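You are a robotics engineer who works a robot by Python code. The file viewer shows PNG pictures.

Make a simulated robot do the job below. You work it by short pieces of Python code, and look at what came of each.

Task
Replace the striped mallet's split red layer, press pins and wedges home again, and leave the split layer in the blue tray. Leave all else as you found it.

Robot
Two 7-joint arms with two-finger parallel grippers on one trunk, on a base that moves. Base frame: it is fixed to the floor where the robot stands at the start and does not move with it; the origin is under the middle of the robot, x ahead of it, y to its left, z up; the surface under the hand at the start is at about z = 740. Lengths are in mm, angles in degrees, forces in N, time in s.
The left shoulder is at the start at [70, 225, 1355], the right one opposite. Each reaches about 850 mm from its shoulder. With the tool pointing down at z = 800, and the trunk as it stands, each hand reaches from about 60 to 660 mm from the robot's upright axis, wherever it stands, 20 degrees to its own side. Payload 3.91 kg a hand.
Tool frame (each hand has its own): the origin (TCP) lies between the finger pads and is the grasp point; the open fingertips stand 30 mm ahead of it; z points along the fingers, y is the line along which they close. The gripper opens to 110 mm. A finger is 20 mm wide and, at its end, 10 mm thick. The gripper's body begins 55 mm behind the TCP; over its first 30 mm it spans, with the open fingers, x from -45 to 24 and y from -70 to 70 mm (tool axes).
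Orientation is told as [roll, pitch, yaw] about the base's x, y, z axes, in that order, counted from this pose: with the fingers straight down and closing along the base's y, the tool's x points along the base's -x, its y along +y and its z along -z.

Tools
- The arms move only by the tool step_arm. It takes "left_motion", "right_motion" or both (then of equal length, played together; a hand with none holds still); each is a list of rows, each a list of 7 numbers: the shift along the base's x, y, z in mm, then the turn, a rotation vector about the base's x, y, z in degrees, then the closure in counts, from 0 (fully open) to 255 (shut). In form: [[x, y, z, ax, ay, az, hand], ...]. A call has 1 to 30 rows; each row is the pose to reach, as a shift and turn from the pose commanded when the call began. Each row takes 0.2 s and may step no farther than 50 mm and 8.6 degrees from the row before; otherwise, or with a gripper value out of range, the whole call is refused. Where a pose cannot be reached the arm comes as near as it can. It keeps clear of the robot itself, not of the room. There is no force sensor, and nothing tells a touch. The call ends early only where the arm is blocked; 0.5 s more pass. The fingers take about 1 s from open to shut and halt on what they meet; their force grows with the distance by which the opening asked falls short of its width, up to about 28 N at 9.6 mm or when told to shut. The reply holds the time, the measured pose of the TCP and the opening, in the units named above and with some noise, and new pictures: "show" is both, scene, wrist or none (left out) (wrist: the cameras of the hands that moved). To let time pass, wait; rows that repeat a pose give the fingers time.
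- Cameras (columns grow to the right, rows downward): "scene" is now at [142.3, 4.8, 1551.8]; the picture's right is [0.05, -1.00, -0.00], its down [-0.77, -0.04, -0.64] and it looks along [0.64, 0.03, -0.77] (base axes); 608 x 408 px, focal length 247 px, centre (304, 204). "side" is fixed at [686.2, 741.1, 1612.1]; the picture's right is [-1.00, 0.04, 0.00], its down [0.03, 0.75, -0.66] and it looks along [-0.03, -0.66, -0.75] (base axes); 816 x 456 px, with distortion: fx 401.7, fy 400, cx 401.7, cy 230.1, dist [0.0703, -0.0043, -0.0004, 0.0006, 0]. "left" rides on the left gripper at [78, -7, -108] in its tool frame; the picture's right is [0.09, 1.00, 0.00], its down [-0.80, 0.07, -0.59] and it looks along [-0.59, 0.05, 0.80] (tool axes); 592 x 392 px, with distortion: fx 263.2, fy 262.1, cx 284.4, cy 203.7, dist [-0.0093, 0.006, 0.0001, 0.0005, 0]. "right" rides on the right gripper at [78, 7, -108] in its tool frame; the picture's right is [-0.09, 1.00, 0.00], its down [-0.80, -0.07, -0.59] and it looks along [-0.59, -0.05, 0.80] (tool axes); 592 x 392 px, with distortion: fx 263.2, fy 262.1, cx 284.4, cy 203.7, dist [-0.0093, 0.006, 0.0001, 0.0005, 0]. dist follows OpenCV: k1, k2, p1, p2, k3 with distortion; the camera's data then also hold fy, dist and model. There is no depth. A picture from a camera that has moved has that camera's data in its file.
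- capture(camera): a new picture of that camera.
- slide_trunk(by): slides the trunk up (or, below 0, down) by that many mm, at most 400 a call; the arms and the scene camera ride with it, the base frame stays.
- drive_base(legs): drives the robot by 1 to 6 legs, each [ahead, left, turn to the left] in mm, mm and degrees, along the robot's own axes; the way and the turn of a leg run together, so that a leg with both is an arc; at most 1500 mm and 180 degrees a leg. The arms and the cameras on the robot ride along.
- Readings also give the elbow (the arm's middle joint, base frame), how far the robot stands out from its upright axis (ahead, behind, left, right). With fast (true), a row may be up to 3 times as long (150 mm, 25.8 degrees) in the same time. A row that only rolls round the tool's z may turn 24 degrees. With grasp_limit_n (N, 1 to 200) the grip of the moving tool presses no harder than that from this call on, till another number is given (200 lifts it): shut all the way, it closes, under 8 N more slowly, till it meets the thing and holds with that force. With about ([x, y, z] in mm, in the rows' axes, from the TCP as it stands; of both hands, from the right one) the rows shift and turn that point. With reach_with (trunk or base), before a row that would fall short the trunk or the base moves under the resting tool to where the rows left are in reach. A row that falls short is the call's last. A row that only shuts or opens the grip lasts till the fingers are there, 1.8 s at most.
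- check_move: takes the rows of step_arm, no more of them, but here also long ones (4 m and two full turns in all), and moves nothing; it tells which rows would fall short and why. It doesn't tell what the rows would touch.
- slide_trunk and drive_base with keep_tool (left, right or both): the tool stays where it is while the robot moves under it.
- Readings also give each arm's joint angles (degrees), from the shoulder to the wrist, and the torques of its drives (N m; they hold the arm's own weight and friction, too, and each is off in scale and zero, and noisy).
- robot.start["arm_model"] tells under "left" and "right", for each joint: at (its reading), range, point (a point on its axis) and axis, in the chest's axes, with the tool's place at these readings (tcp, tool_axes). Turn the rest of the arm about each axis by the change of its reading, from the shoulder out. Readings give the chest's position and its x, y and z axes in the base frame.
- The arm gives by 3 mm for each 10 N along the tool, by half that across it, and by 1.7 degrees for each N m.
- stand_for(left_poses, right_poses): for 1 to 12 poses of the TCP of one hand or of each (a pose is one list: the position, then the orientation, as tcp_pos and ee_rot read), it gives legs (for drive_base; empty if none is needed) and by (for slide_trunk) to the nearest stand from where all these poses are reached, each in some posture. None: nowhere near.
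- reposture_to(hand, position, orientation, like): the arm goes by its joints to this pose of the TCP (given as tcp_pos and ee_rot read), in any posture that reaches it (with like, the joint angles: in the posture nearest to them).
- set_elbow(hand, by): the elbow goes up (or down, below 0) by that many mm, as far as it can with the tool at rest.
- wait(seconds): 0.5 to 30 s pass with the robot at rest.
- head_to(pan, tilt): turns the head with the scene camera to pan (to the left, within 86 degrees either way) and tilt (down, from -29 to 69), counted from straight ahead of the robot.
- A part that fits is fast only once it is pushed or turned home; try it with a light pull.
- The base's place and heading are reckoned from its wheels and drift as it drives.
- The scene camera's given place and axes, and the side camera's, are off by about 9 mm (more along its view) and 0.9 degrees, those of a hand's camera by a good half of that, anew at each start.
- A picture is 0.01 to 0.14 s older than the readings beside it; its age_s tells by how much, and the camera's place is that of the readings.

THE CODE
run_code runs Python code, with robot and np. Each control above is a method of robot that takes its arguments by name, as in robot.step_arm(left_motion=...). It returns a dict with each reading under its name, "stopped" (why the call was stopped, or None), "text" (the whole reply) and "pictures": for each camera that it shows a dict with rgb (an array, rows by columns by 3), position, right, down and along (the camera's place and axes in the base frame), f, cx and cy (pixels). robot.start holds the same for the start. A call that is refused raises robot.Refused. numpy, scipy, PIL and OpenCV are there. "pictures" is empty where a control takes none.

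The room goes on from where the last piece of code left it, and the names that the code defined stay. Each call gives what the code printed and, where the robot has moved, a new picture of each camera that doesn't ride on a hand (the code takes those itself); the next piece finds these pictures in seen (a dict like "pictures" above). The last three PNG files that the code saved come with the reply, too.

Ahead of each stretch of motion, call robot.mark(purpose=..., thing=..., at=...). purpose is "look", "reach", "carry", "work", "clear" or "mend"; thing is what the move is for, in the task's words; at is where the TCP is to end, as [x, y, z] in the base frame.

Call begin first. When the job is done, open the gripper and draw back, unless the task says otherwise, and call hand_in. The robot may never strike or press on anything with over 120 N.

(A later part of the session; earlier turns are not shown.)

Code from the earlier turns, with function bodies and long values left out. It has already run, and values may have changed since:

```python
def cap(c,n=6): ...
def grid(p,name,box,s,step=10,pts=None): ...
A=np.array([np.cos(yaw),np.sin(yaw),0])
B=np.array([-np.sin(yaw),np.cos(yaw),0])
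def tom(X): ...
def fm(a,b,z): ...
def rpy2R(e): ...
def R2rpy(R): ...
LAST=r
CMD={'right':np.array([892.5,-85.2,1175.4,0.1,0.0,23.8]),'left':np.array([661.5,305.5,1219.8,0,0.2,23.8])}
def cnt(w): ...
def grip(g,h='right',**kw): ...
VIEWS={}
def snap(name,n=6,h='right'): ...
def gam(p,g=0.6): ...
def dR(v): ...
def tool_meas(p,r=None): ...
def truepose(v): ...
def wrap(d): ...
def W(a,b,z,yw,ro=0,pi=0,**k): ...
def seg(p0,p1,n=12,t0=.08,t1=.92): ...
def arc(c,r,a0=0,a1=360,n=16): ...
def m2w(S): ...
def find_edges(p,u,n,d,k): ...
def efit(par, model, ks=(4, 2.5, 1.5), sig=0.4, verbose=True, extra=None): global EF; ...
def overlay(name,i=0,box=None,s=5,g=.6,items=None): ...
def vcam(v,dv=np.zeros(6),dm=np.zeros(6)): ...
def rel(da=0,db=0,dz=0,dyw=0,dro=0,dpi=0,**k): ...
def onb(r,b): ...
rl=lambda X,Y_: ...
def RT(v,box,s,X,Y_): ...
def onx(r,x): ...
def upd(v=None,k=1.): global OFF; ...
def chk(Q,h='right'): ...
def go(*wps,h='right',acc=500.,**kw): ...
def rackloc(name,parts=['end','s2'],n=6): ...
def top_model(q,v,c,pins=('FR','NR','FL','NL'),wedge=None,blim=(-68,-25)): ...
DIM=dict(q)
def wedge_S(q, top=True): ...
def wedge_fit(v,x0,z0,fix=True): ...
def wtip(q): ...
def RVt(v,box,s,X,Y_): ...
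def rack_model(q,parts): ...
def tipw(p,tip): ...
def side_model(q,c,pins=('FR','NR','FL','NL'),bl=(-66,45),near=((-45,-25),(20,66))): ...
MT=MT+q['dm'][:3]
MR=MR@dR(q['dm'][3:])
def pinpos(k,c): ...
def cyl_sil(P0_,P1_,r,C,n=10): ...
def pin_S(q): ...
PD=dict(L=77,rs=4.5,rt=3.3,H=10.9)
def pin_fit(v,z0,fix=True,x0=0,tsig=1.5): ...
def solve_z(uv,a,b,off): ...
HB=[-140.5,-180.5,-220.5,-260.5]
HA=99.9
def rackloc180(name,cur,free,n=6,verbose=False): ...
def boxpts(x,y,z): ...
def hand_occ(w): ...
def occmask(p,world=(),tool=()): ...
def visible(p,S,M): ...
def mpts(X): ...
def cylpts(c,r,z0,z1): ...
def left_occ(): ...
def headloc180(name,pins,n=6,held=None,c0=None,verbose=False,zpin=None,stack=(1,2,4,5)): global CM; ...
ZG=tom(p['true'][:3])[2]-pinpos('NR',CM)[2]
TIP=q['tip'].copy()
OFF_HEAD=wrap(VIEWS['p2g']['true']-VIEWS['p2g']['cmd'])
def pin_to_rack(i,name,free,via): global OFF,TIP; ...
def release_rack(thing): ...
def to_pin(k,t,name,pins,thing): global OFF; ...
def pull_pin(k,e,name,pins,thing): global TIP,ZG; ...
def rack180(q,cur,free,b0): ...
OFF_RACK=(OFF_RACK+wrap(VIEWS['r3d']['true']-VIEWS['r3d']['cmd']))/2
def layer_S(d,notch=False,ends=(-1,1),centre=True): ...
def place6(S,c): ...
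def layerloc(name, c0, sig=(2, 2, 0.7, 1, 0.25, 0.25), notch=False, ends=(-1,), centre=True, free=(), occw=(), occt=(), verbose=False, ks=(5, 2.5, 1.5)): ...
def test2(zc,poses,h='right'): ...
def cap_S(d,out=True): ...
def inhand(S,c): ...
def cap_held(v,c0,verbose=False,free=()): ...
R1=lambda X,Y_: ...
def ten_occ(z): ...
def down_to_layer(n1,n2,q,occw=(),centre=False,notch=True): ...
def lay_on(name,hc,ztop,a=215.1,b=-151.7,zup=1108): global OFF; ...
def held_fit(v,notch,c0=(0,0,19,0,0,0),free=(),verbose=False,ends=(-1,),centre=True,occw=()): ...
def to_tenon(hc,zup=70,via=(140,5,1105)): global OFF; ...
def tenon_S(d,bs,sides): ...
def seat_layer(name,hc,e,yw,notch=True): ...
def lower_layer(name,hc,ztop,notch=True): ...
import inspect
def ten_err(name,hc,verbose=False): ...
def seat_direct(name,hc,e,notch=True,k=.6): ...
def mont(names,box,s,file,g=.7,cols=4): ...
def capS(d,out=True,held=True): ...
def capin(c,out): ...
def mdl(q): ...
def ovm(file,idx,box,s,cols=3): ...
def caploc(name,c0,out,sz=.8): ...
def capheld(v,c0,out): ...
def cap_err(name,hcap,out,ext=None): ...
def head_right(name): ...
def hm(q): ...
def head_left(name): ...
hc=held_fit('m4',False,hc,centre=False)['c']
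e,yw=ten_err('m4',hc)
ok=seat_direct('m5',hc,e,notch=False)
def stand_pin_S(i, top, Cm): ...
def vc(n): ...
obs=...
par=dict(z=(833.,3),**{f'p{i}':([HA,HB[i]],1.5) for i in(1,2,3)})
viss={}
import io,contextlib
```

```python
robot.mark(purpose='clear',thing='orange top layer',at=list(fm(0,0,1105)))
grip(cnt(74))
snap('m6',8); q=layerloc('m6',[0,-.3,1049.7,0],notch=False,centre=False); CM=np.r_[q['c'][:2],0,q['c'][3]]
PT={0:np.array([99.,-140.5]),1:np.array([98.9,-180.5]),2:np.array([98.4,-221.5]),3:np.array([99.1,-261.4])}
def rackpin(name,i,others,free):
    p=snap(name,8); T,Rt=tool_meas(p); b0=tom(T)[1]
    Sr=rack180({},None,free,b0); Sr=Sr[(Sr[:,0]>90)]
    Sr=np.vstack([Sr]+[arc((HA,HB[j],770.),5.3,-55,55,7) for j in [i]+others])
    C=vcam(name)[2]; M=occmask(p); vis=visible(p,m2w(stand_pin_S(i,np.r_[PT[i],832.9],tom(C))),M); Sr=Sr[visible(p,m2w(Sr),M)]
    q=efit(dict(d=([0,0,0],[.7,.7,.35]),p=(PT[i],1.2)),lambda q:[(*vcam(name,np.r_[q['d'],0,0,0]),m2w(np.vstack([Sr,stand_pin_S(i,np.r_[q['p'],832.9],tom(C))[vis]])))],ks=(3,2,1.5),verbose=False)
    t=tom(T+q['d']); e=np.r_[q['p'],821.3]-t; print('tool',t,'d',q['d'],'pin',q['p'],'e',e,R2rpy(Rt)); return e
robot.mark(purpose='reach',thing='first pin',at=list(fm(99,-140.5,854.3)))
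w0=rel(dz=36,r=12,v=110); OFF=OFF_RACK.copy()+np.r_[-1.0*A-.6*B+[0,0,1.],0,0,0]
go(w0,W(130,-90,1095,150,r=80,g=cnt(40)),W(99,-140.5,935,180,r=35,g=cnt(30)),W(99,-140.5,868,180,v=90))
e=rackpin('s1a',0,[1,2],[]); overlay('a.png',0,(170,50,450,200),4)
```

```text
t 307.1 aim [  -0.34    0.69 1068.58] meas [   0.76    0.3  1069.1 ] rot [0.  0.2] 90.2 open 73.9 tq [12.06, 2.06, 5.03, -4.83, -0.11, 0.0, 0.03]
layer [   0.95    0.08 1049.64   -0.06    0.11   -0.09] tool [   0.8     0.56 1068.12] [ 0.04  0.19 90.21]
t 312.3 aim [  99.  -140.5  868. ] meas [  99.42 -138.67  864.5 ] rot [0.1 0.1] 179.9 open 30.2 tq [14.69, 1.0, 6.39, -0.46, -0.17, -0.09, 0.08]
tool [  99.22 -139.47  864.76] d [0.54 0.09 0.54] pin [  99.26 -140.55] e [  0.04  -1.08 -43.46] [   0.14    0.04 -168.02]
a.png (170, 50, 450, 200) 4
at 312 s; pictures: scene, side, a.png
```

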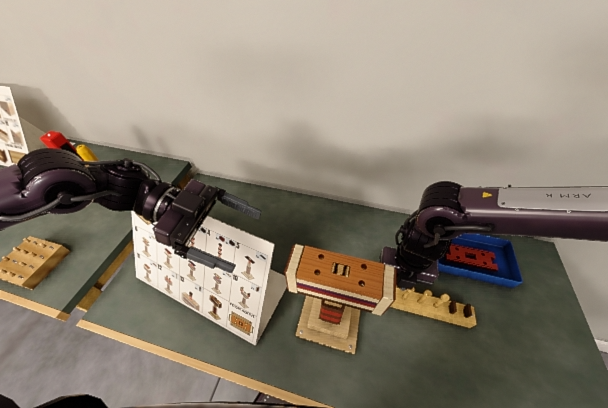

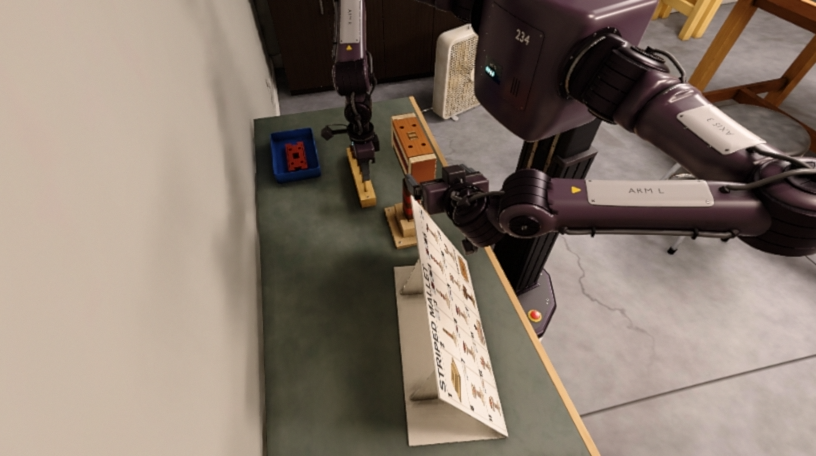

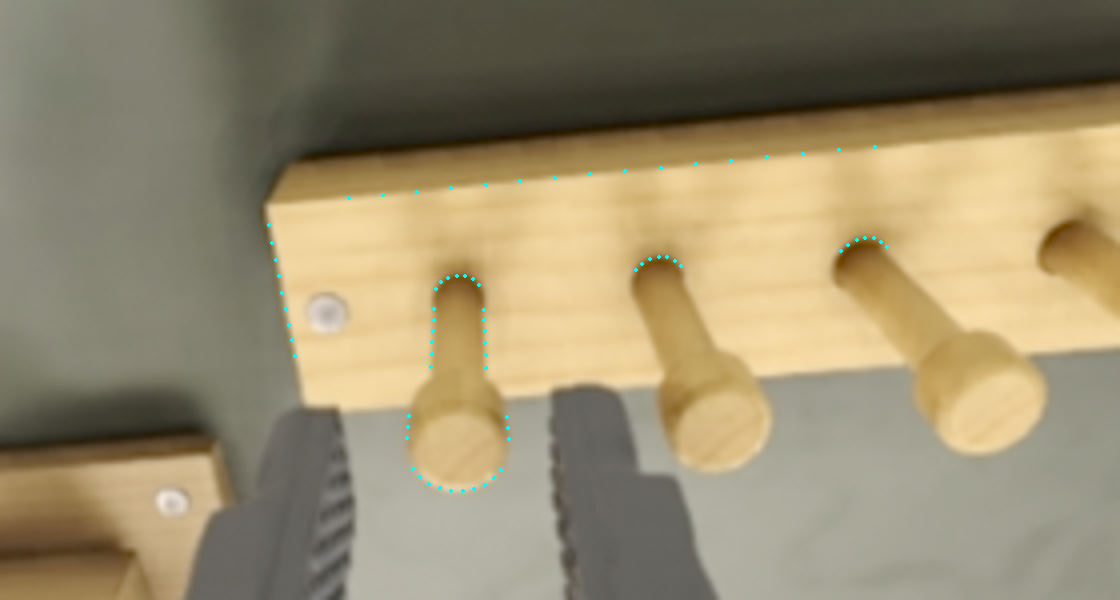

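```python
def take_pin(i,name,e,others,free):
    global ZG
    go(rel(da=e[0]*.7,db=e[1]*.7,dz=e[2]+33.0,v=25))
    e=rackpin(name+'b',i,others,free); ZG=-e[2]
    assert 31<ZG<35 and abs(e[0])<3 and abs(e[1])<3,(e)
    grip(255); assert 13.5<LAST['right_opening']<16
    p=snap(name+'g',4); ZG=ZG+truepose(name+'g')[2]-truepose(name+'b')[2]; print('ZG',ZG)
def pin_over(k,name,pins,thing,via):
    global OFF,TIP,PQ
    x=pinpos(k,CM); robot.mark(purpose='carry',thing=thing+' (into its hole)',at=list(fm(x[0],x[1],1049.7+ZG+12)))
    w0=rel(dz=32,v=50); w1=rel(dz=110,r=60,v=170); OFF=OFF_HEAD.copy()+np.r_[.7*A+.5*B+[0,0,2.5],0,-.1,-.1]
    z=1049.7+ZG+79.5
    go(w0,w1,W(*via,180,r=70),W(x[0],x[1],z+28,180,r=16),W(x[0],x[1],z+6,180,v=40))
    return pin_err(k,name,pins,True)
def pin_occ(tipq):
    R=dR([tipq['r'],tipq['t'],0]); th=np.linspace(0,2*np.pi,12)
    ring=lambda r,z:(np.c_[r*np.cos(th),r*np.sin(th),np.full(12,z)]@R.T+tipq['c'])
    return [np.vstack([ring(5,0),ring(5,79.5)]),np.vstack([ring(8,-12),ring(8,0)])]
def pin_err(k,name,pins,fit=False):
    global TIP,PQ
    snap(name,8)
    if fit: PQ=pin_fit(name,ZG,True,0); TIP=PQ['tip'].copy(); print('pin',PQ['c'],PQ['t'],PQ['r'],'tip',TIP); overlay('b.png',0,(220,80,340,200),7)
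    p=headloc180(name,pins,n=0,held=pin_occ(PQ)); overlay('a.png',0,(150,50,420,190),5)
    e=tipw(p,TIP)-pinpos(k,CM); print('tip err',e); return e
def left_occ(): return []
take_pin(0,'s1',e,[1,2],[])
e=pin_over('NL','s1o',[],'first pin',(125,-90,1190))
```

```text
t 313.4 aim [  99.03 -141.26  857.54] meas [  99.58 -141.26  855.3 ] rot [0.1 0.1] 179.9 open 30.2 tq [13.98, 1.05, 6.04, -0.4, 0.05, -0.09, 0.03]
tool [ 100.23 -140.23  855.37] d [1.31 0.5  0.22] pin [  99.08 -140.61] e [ -1.16  -0.39 -34.07] [   0.15    0.06 -167.98]
t 314.4 aim [  99.03 -141.26  857.54] meas [  99.33 -139.57  854.2 ] rot [0.2 0.1] 179.9 open 14.5 tq [14.38, 0.51, 6.06, -0.46, -0.1, -0.02, 0.03]
ZG 33.388872970449256
t 319.1 aim [ -13.95   36.74 1168.59] meas [ -12.08   37.72 1166.8 ] rot [-0.1  0.1] 179.8 open 14.5 tq [11.12, 3.91, 4.62, -7.16, -0.1, 0.05, 0.11]
pin [-0.36 -0.08 33.3 ] 0.6138087357065206 0.10249630351000558 tip [  0.49  -0.23 112.8 ]
b.png (220, 80, 340, 200) 7
head [-0.6  -0.84  0.3   0.01] tool [ -12.57   36.79 1166.94] [  -0.03   -0.06 -168.05]
a.png (150, 50, 420, 190) 5
tip err [3.36 1.27 4.21]
at 319 s; pictures: scene, side, b.png, a.png
```

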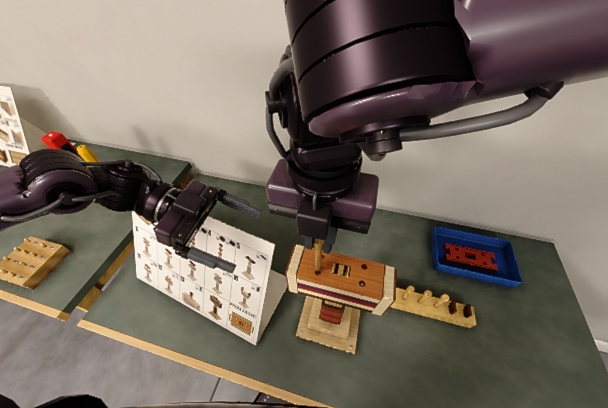

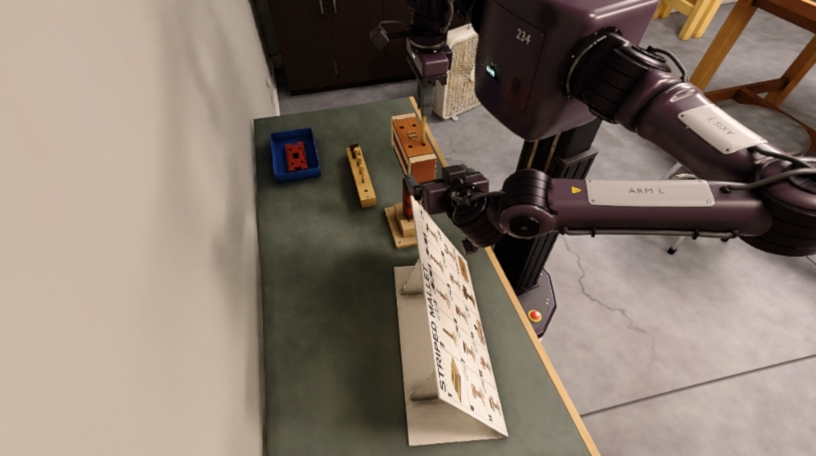

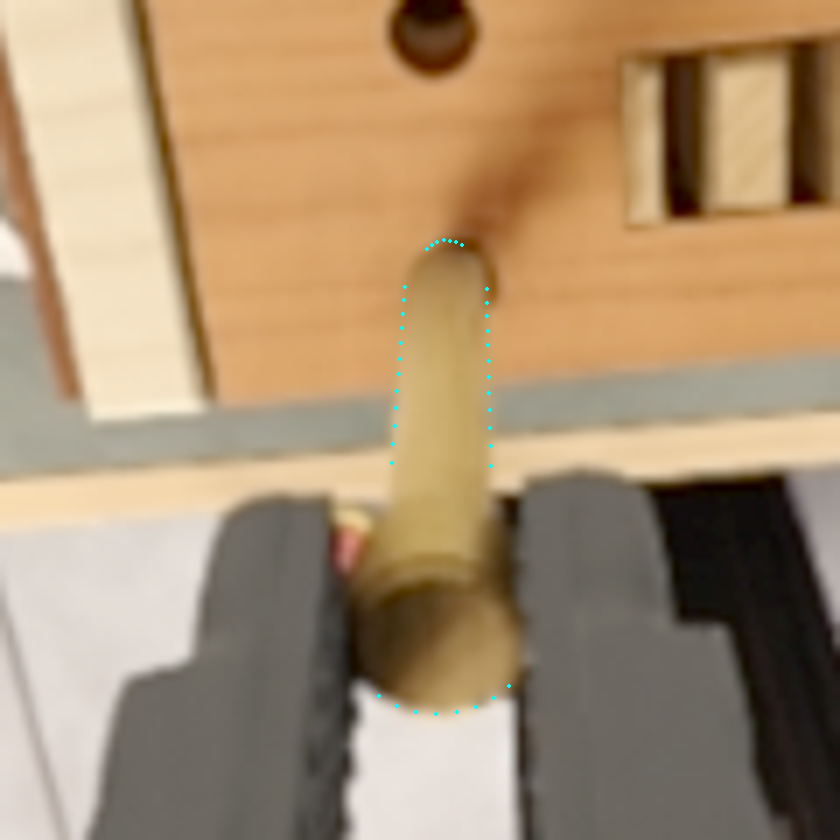

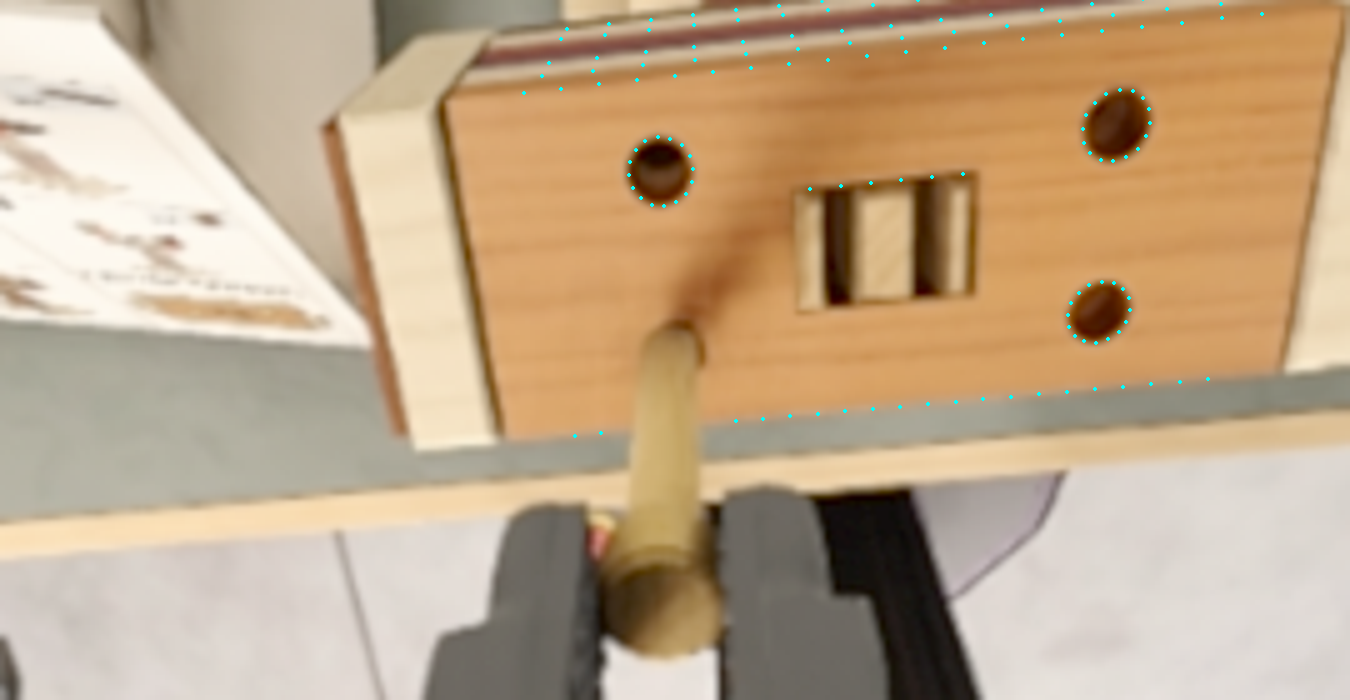

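```python
go(rel(da=-1.9,db=-1.0,dz=-1,dpi=-.5,v=15))
e=pin_err('NL','s1p',[],False)
grid(gam(VIEWS['s1p'],.7),'b.png',(255,95,315,145),14)
```

```text
t 320.1 aim [ -15.85   35.74 1167.59] meas [ -13.93   35.76 1165.9 ] rot [-0.2 -0.6] 179.8 open 14.5 tq [10.64, 3.57, 4.75, -6.64, 0.03, -0.05, 0.02]
head [-0.66 -0.72  0.52  0.  ] tool [ -14.83   35.7  1166.27] [  -0.13   -0.67 -168.09]
a.png (150, 50, 420, 190) 5
tip err [-0.05  0.26  3.32]
at 320 s; pictures: scene, side, a.png, b.png
```

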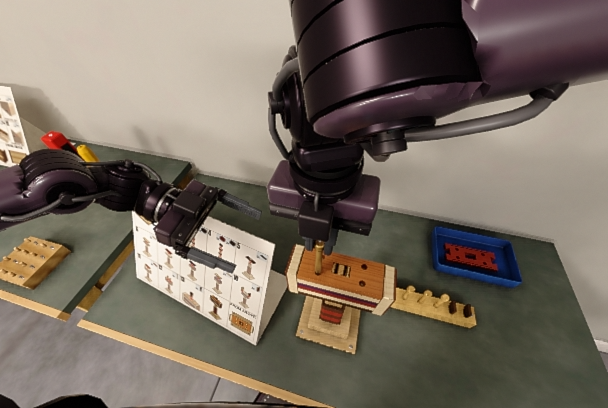

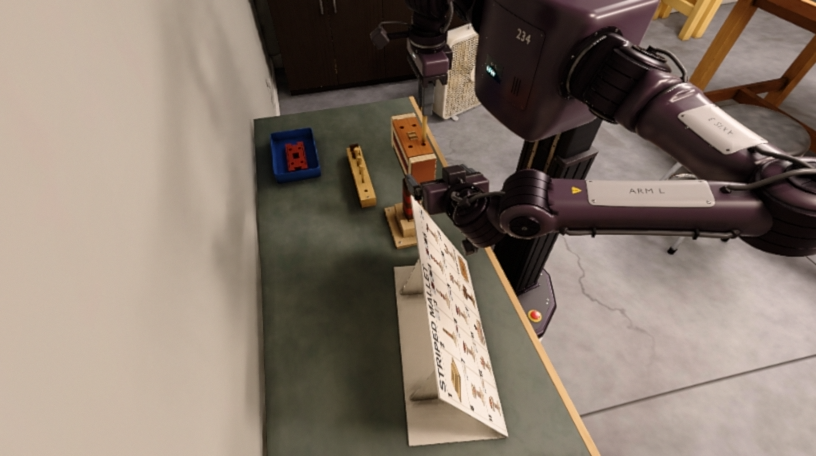

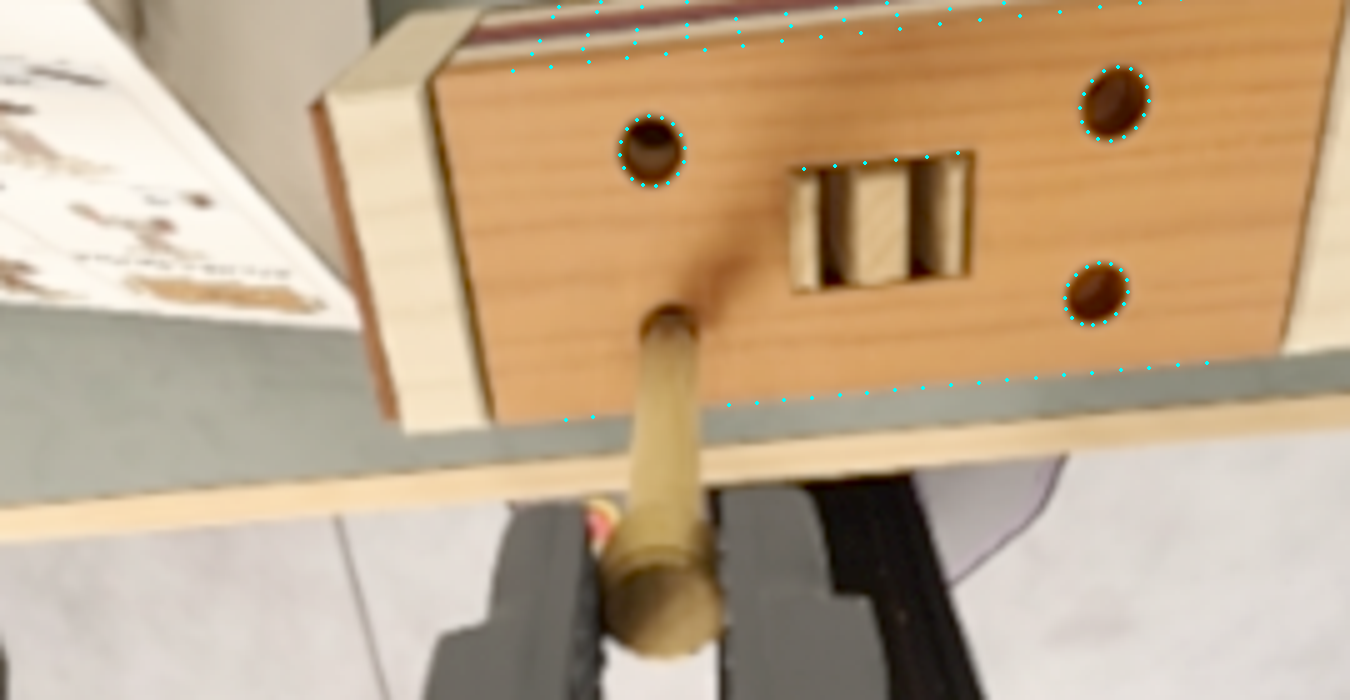

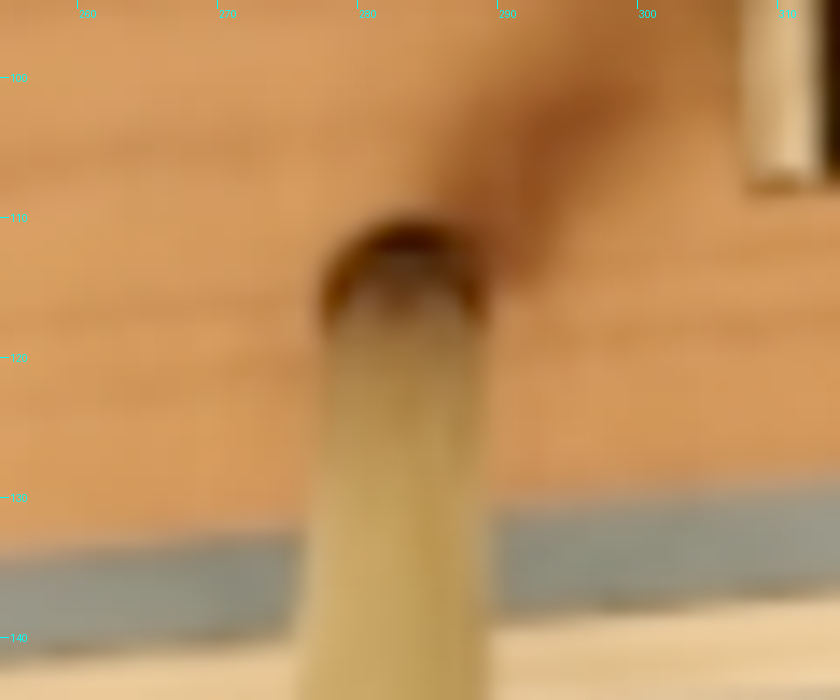

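```python
def head_in_hand(name):
    # shift of the pin head's rim in the hand picture, as tool z of the underside
    q=efit(dict(z=(ZG,1.5),y=(PQ['c'][1],.5)),lambda q:[(VIEWS[name],MR,MT,arc((PQ['c'][0],q['y'],q['z']-PD['H']),7.96,135,225,8))],ks=(3,2,1.5),verbose=False); return q['z']
def pin_state(k,name,pins):
    snap(name,8); p=headloc180(name,pins,n=0,held=pin_occ(PQ)); z=head_in_hand(name)
    u=tipw(p,[PQ['c'][0],PQ['c'][1],z])-pinpos(k,CM); lag=p['true'][2]-CMD['right'][2]
    print('>> underside over top',u,'in hand z',round(z,2),'lag',round(lag,2)); return u,z,lag
print('lag0',truepose('s1p')[2]-CMD['right'][2],head_in_hand('s1p'))
go(rel(dz=-3,v=15),rel(dz=-13,v=18))
u,z,lag=pin_state('NL','s1q',[])
assert u[2]<73
go(rel(dz=-(u[2]-13),v=35))
u,z,lag=pin_state('NL','s1r',[]); overlay('a.png',0,(150,50,420,230),5)
```

```text
lag0 -1.9106441226110746 33.199906151369504
t 321.3 aim [ -15.85   35.74 1154.59] meas [ -14.6    36.01 1153.5 ] rot [-0.2 -0.7] 179.9 open 14.5 tq [10.83, 3.49, 4.57, -7.17, 0.06, -0.05, 0.04]
head [-0.78 -0.27  0.68  0.11] tool [ -14.82   36.02 1152.82] [  -0.13   -0.74 -168.06]
>> underside over top [ 0.18 -0.16 69.29] in hand z 33.22 lag -2.36
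t 323.6 aim [ -15.85   35.74 1098.3 ] meas [ -15.83   35.97 1099.8 ] rot [-0.5 -0.4] 179.8 open 14.5 tq [9.39, 1.83, 2.96, -3.77, -0.24, 0.08, 0.11]
head [-1.65 -0.15  0.73  0.07] tool [ -16.26   35.61 1099.64] [  -0.44   -0.53 -168.1 ]
>> underside over top [-0.29 -0.53 15.85] in hand z 33.43 lag 0.75
a.png (150, 50, 420, 230) 5
at 324 s; pictures: scene, side, a.png
```

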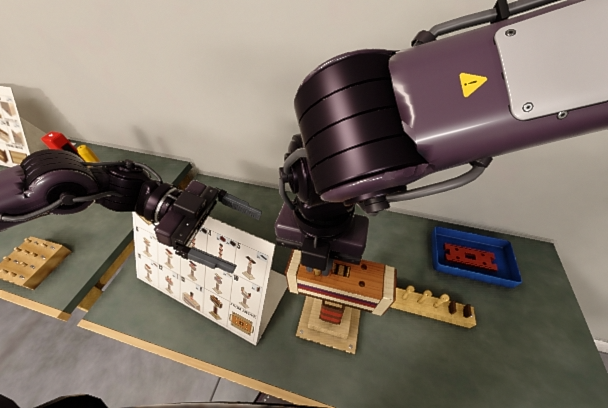

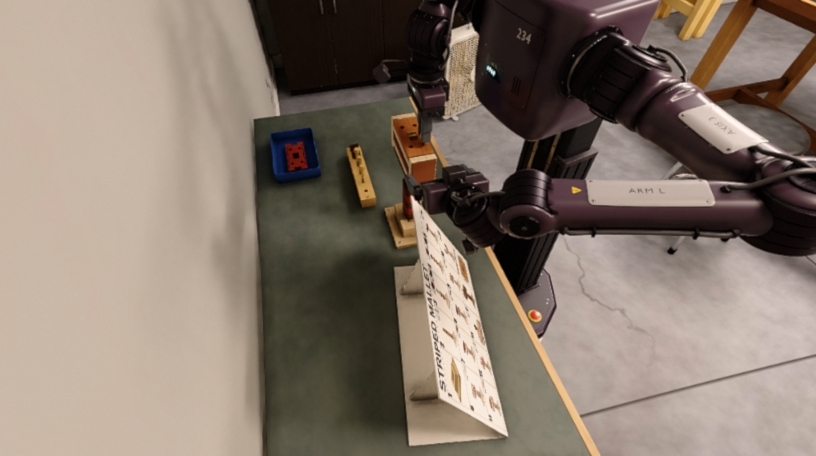

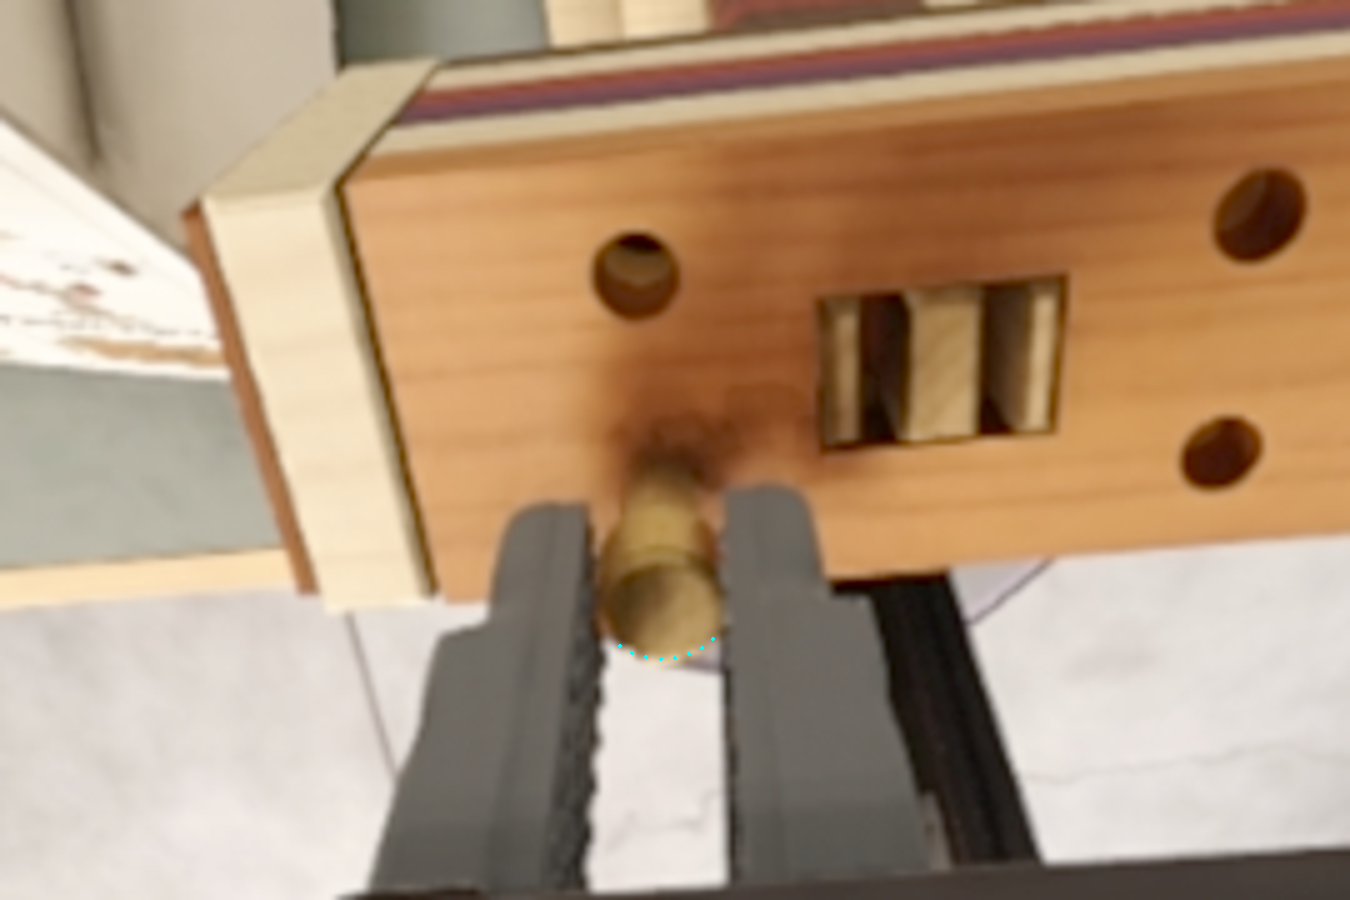

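```python
x=pinpos('NL',CM); robot.mark(purpose='work',thing='first pin (press home)',at=list(fm(x[0],x[1],1083)))
go(rel(dz=-(u[2]+2.5),v=15))
u,z,lag=pin_state('NL','s1s',[]); overlay('a.png',0,(150,50,420,230),5)
grid(gam(cap('left',8),.8),'b.png',(250,115,320,160),16)
```

```text
t 325.3 aim [ -15.85   35.74 1079.95] meas [ -15.89   36.18 1081.8 ] rot [-0.4 -0.5] 179.8 open 14.5 tq [10.17, 2.08, 3.28, -3.41, -0.42, -0.05, 0.1]
head [-1.16 -1.16  0.61 -0.09] tool [ -15.73   35.11 1082.12] [  -0.35   -0.57 -168.12]
>> underside over top [-0.38 -0.1  -2.29] in hand z 34.16 lag 1.58
a.png (150, 50, 420, 230) 5
at 325 s; pictures: scene, side, a.png, b.png
```

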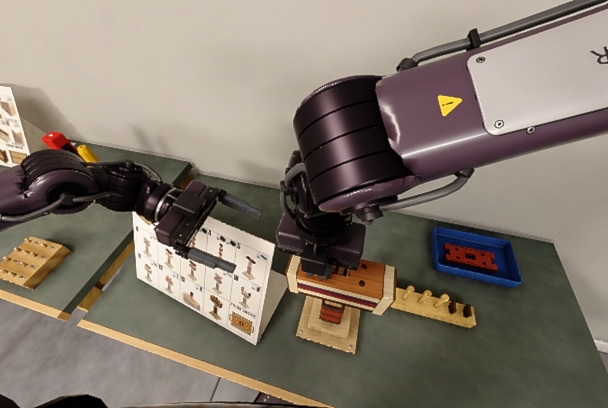

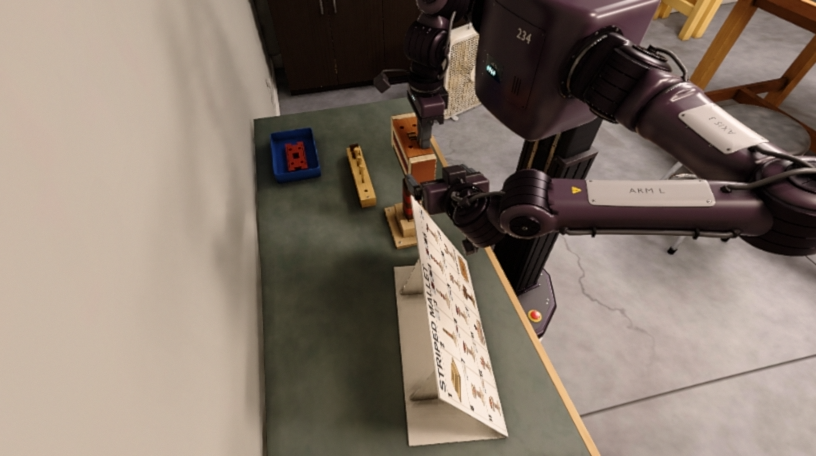

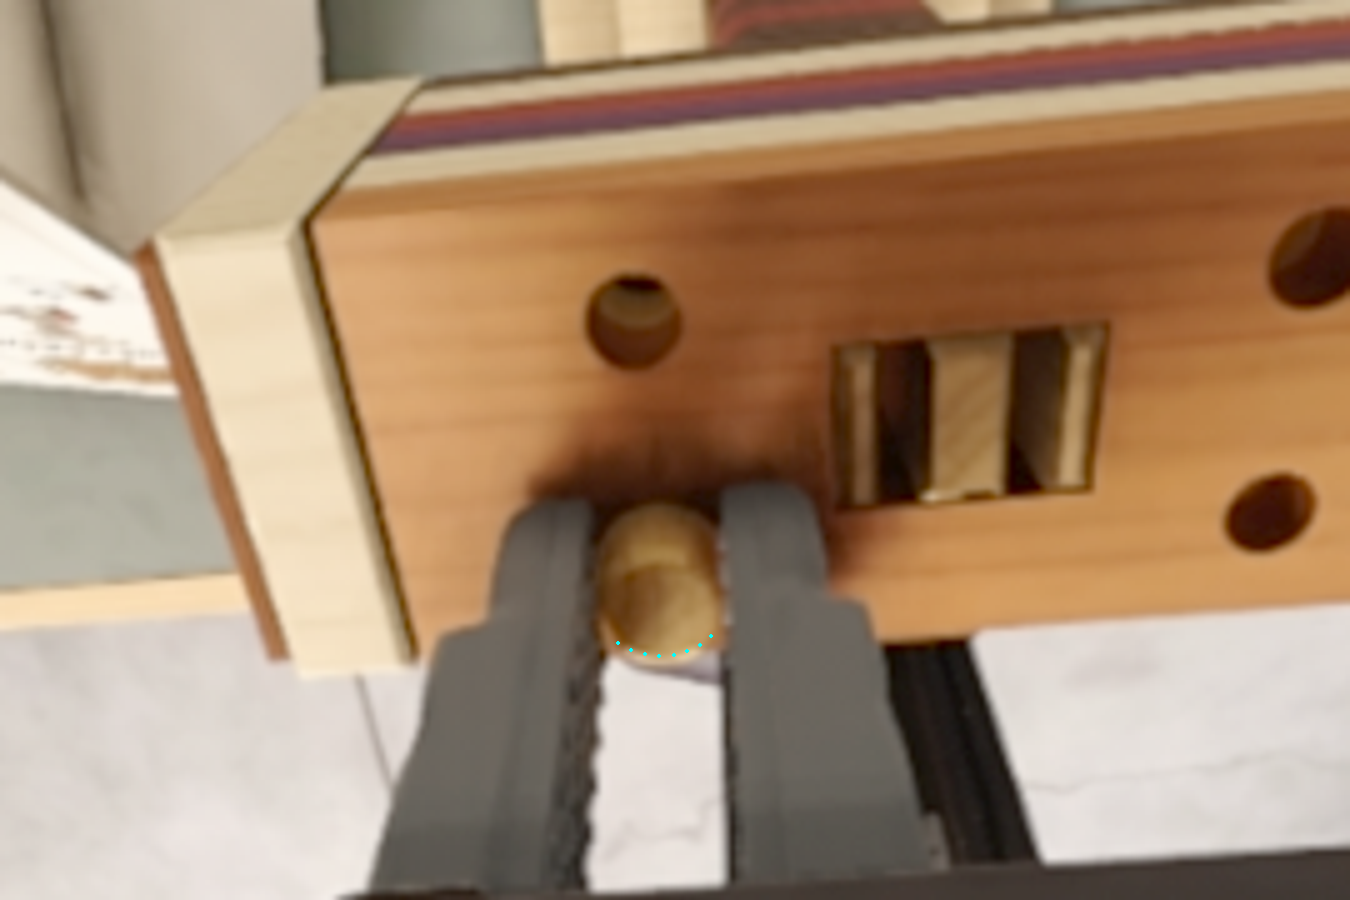

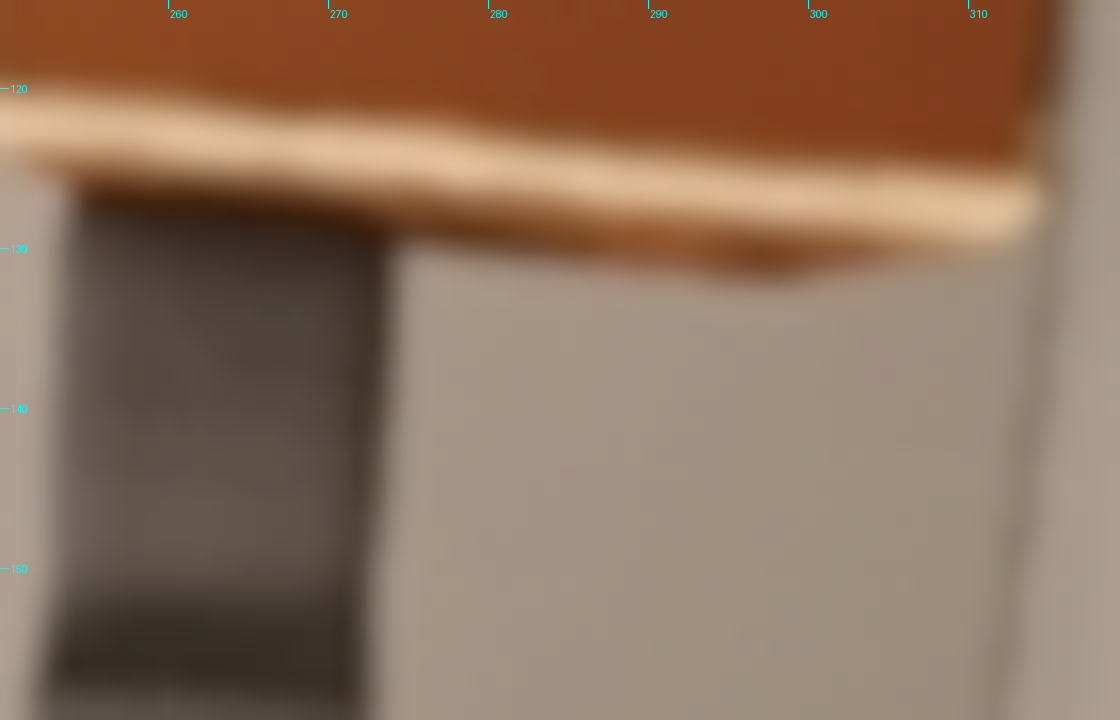

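```python
go(rel(dz=-5,v=10))
u,z,lag=pin_state('NL','s1t',[]); print(truepose('s1t')[2]-1049.63-CM[2])
mont(['p4g','s1r','s1s','s1t'],(245,125,325,200),6,'a.png',cols=4)
```

```text
t 326.1 aim [ -15.85   35.74 1074.95] meas [ -15.71   36.04 1081.1 ] rot [-0.3 -0.3] 179.8 open 14.5 tq [6.28, -0.17, 0.65, -2.1, -0.14, -0.15, 0.09]
head [-1.81  0.03 -0.3  -0.18] tool [ -16.68   36.26 1080.36] [  -0.16   -0.36 -168.13]
>> underside over top [-0.63 -0.27 -3.16] in hand z 34.19 lag 4.82
31.023441373032846
at 326 s; pictures: scene, side, a.png
```

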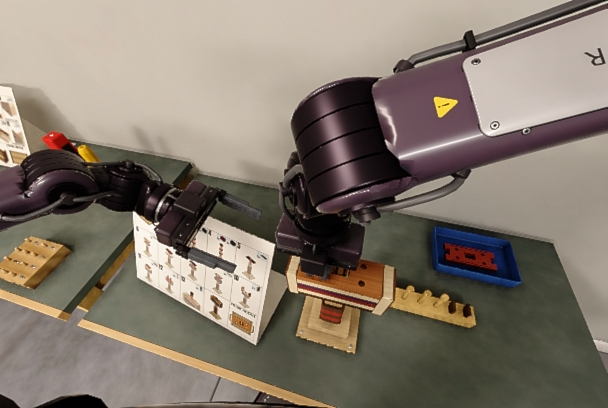

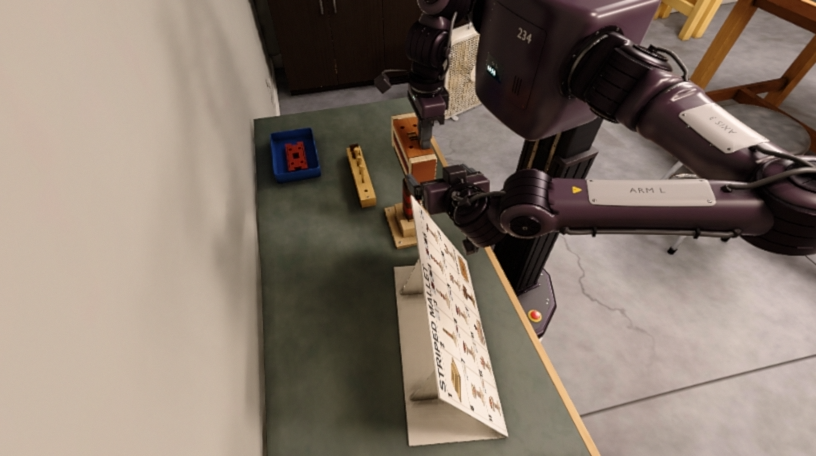

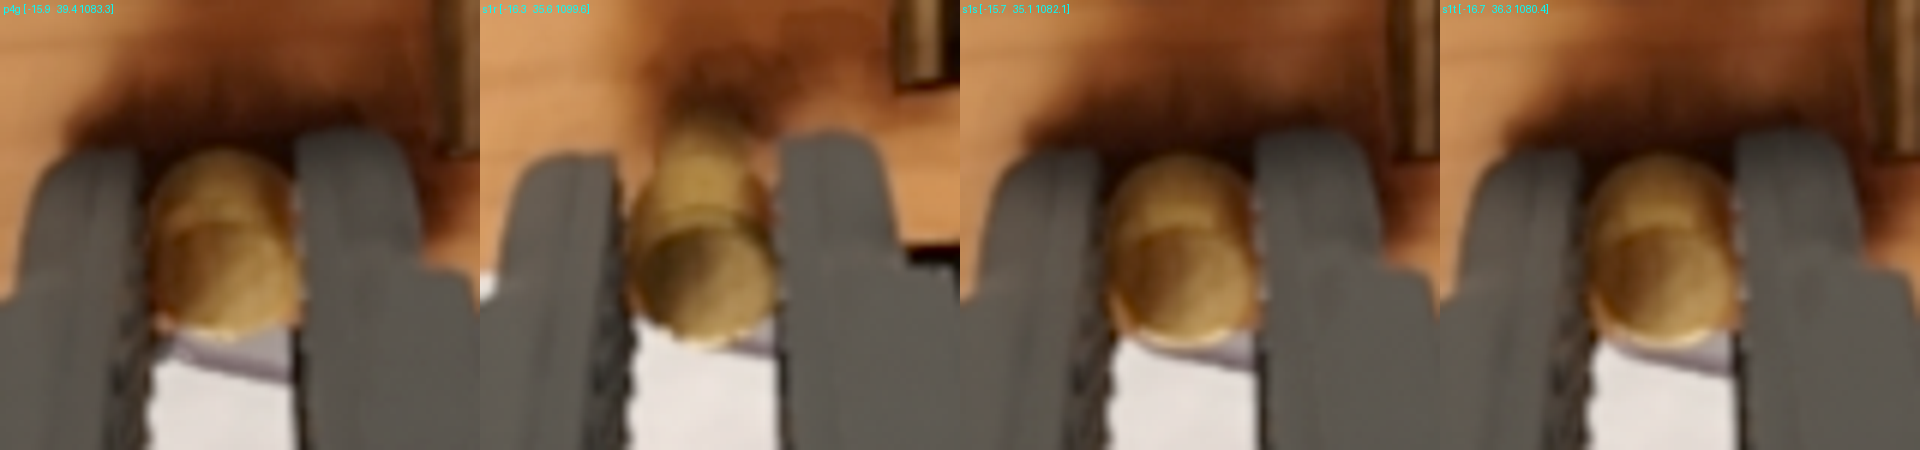

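```python
robot.mark(purpose='work',thing='first pin (light pull to check)',at=list(fm(x[0],x[1],1084)))
go(rel(dz=10.5,v=15))
u,z,lag=pin_state('NL','s1u',[]); print(truepose('s1u')[2]-1049.63-CM[2])
mont(['s1t','s1u'],(200,60,400,200),4.5,'a.png',cols=2)
```

```text
t 327.4 aim [ -15.85   35.74 1085.45] meas [ -14.37   35.65 1083.4 ] rot [-0.4 -0.7] 179.9 open 14.5 tq [12.47, 3.98, 6.11, -5.67, -0.06, -0.01, 0.13]
head [-1.46 -1.21 -0.54  0.24] tool [ -15.73   35.13 1082.59] [  -0.29   -0.76 -168.06]
>> underside over top [ 0.01  0.03 -0.57] in hand z 34.08 lag -3.44
33.49700439154174
at 327 s; pictures: scene, side, a.png
```

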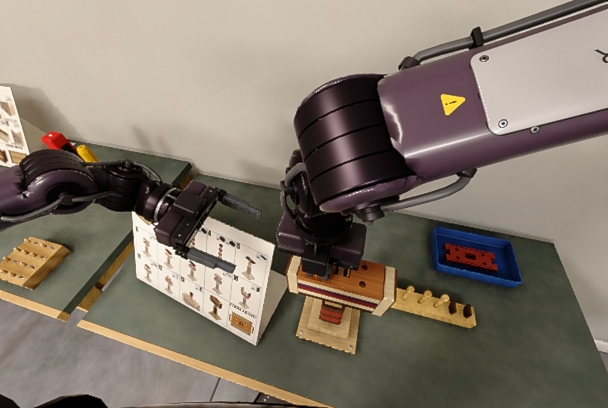

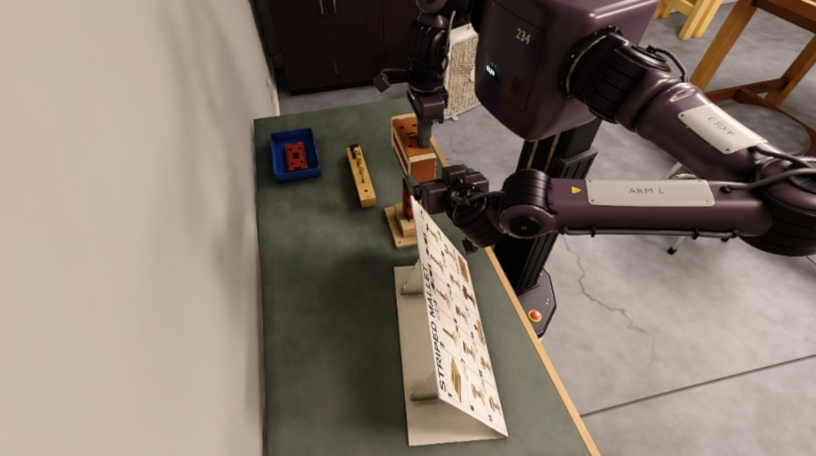

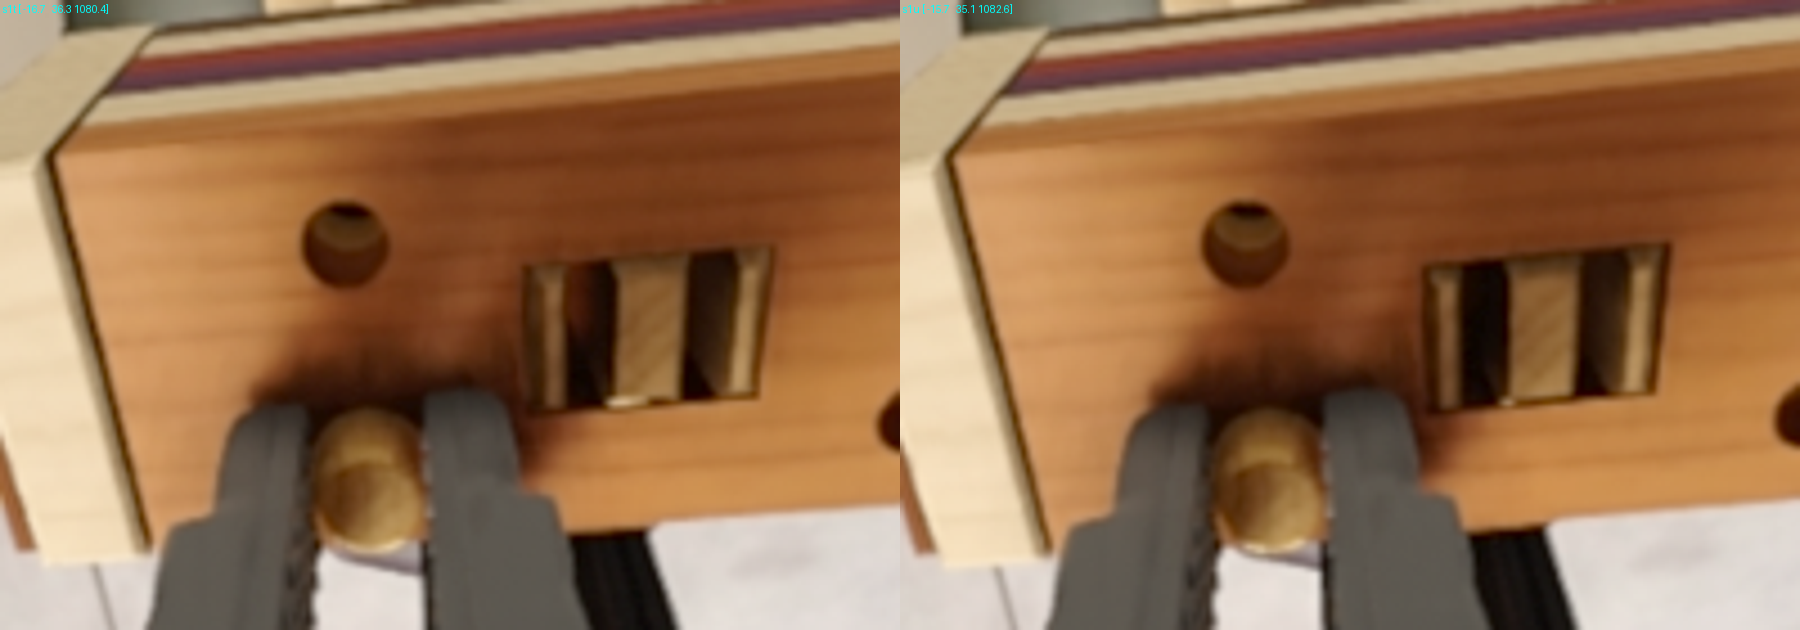

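```python
def leave_pin(thing,k):
    x=pinpos(k,CM); robot.mark(purpose='clear',thing=thing,at=list(fm(x[0],x[1],1115)))
    go(rel(dz=-3.5,v=15),quiet=True); grip(cnt(30),quiet=True)
def to_rack_pin(i,name,others,free,thing):
    global OFF
    robot.mark(purpose='reach',thing=thing,at=list(fm(*PT[i],854.5)))
    w0=rel(dz=32,r=14,v=110); OFF=OFF_RACK.copy()+np.r_[-.4*A+0*B+[0,0,-1.3],0,0,0]
    go(w0,W(128,max(PT[i][1]+60,-150),1098,180,r=85),W(*PT[i],935,180,r=35),W(*PT[i],868,180,v=90))
    e=rackpin(name+'a',i,others,free); overlay('c.png',0,(170,50,450,200),3); return e
leave_pin('first pin','NL')
snap('s1v',8)
def pin_height(name,k,pins):
    # height of the pin's top rim over the orange face, with the pin on its hole's axis
    p=headloc180(name,pins,n=0); x=pinpos(k,CM)
    q=efit(dict(z=(10.8,1.5)),lambda q:[(*vcam(name),m2w(np.vstack([arc((x[0],x[1],x[2]+q['z']),DIM['pr'],110,250,10)])))],ks=(3,2,1.5),verbose=False); print('pin rim over top',k,round(q['z'],2)); return q['z']
pin_height('s1v','NL',['NL']); overlay('a.png',0,(230,120,340,210),7)
CM0=CM.copy(); CM=np.array([-1.25,2.2,1.11,-.72]); pin_height('p4a','NL',['NL']); CM=CM0
e=to_rack_pin(1,'s2',[2,3],[0],'second pin')
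```

```text
head [-0.86 -2.16 -0.2   0.67] tool [ -15.93   37.1  1082.46] [  -0.11   -0.59 -168.01]
pin rim over top NL 11.63
a.png (230, 120, 340, 210) 7
head [-0.87  1.89  1.21 -0.75] tool [ -13.78   38.52 1089.33] [   0.08   -0.12 -168.03]
pin rim over top NL 11.88
t 332.9 aim [  98.9 -180.5  868. ] meas [  98.49 -179.28  867.3 ] rot [0. 0.] 179.8 open 30.5 tq [13.4, -0.22, 6.08, 0.07, -0.15, -0.04, 0.13]
tool [  99.43 -179.13  867.94] d [ 1.28  0.34 -0.01] pin [  98.73 -180.48] e [ -0.69  -1.34 -46.64] [   0.08   -0.08 -168.08]
c.png (170, 50, 450, 200) 3
at 333 s; pictures: scene, side, a.png, c.png
```

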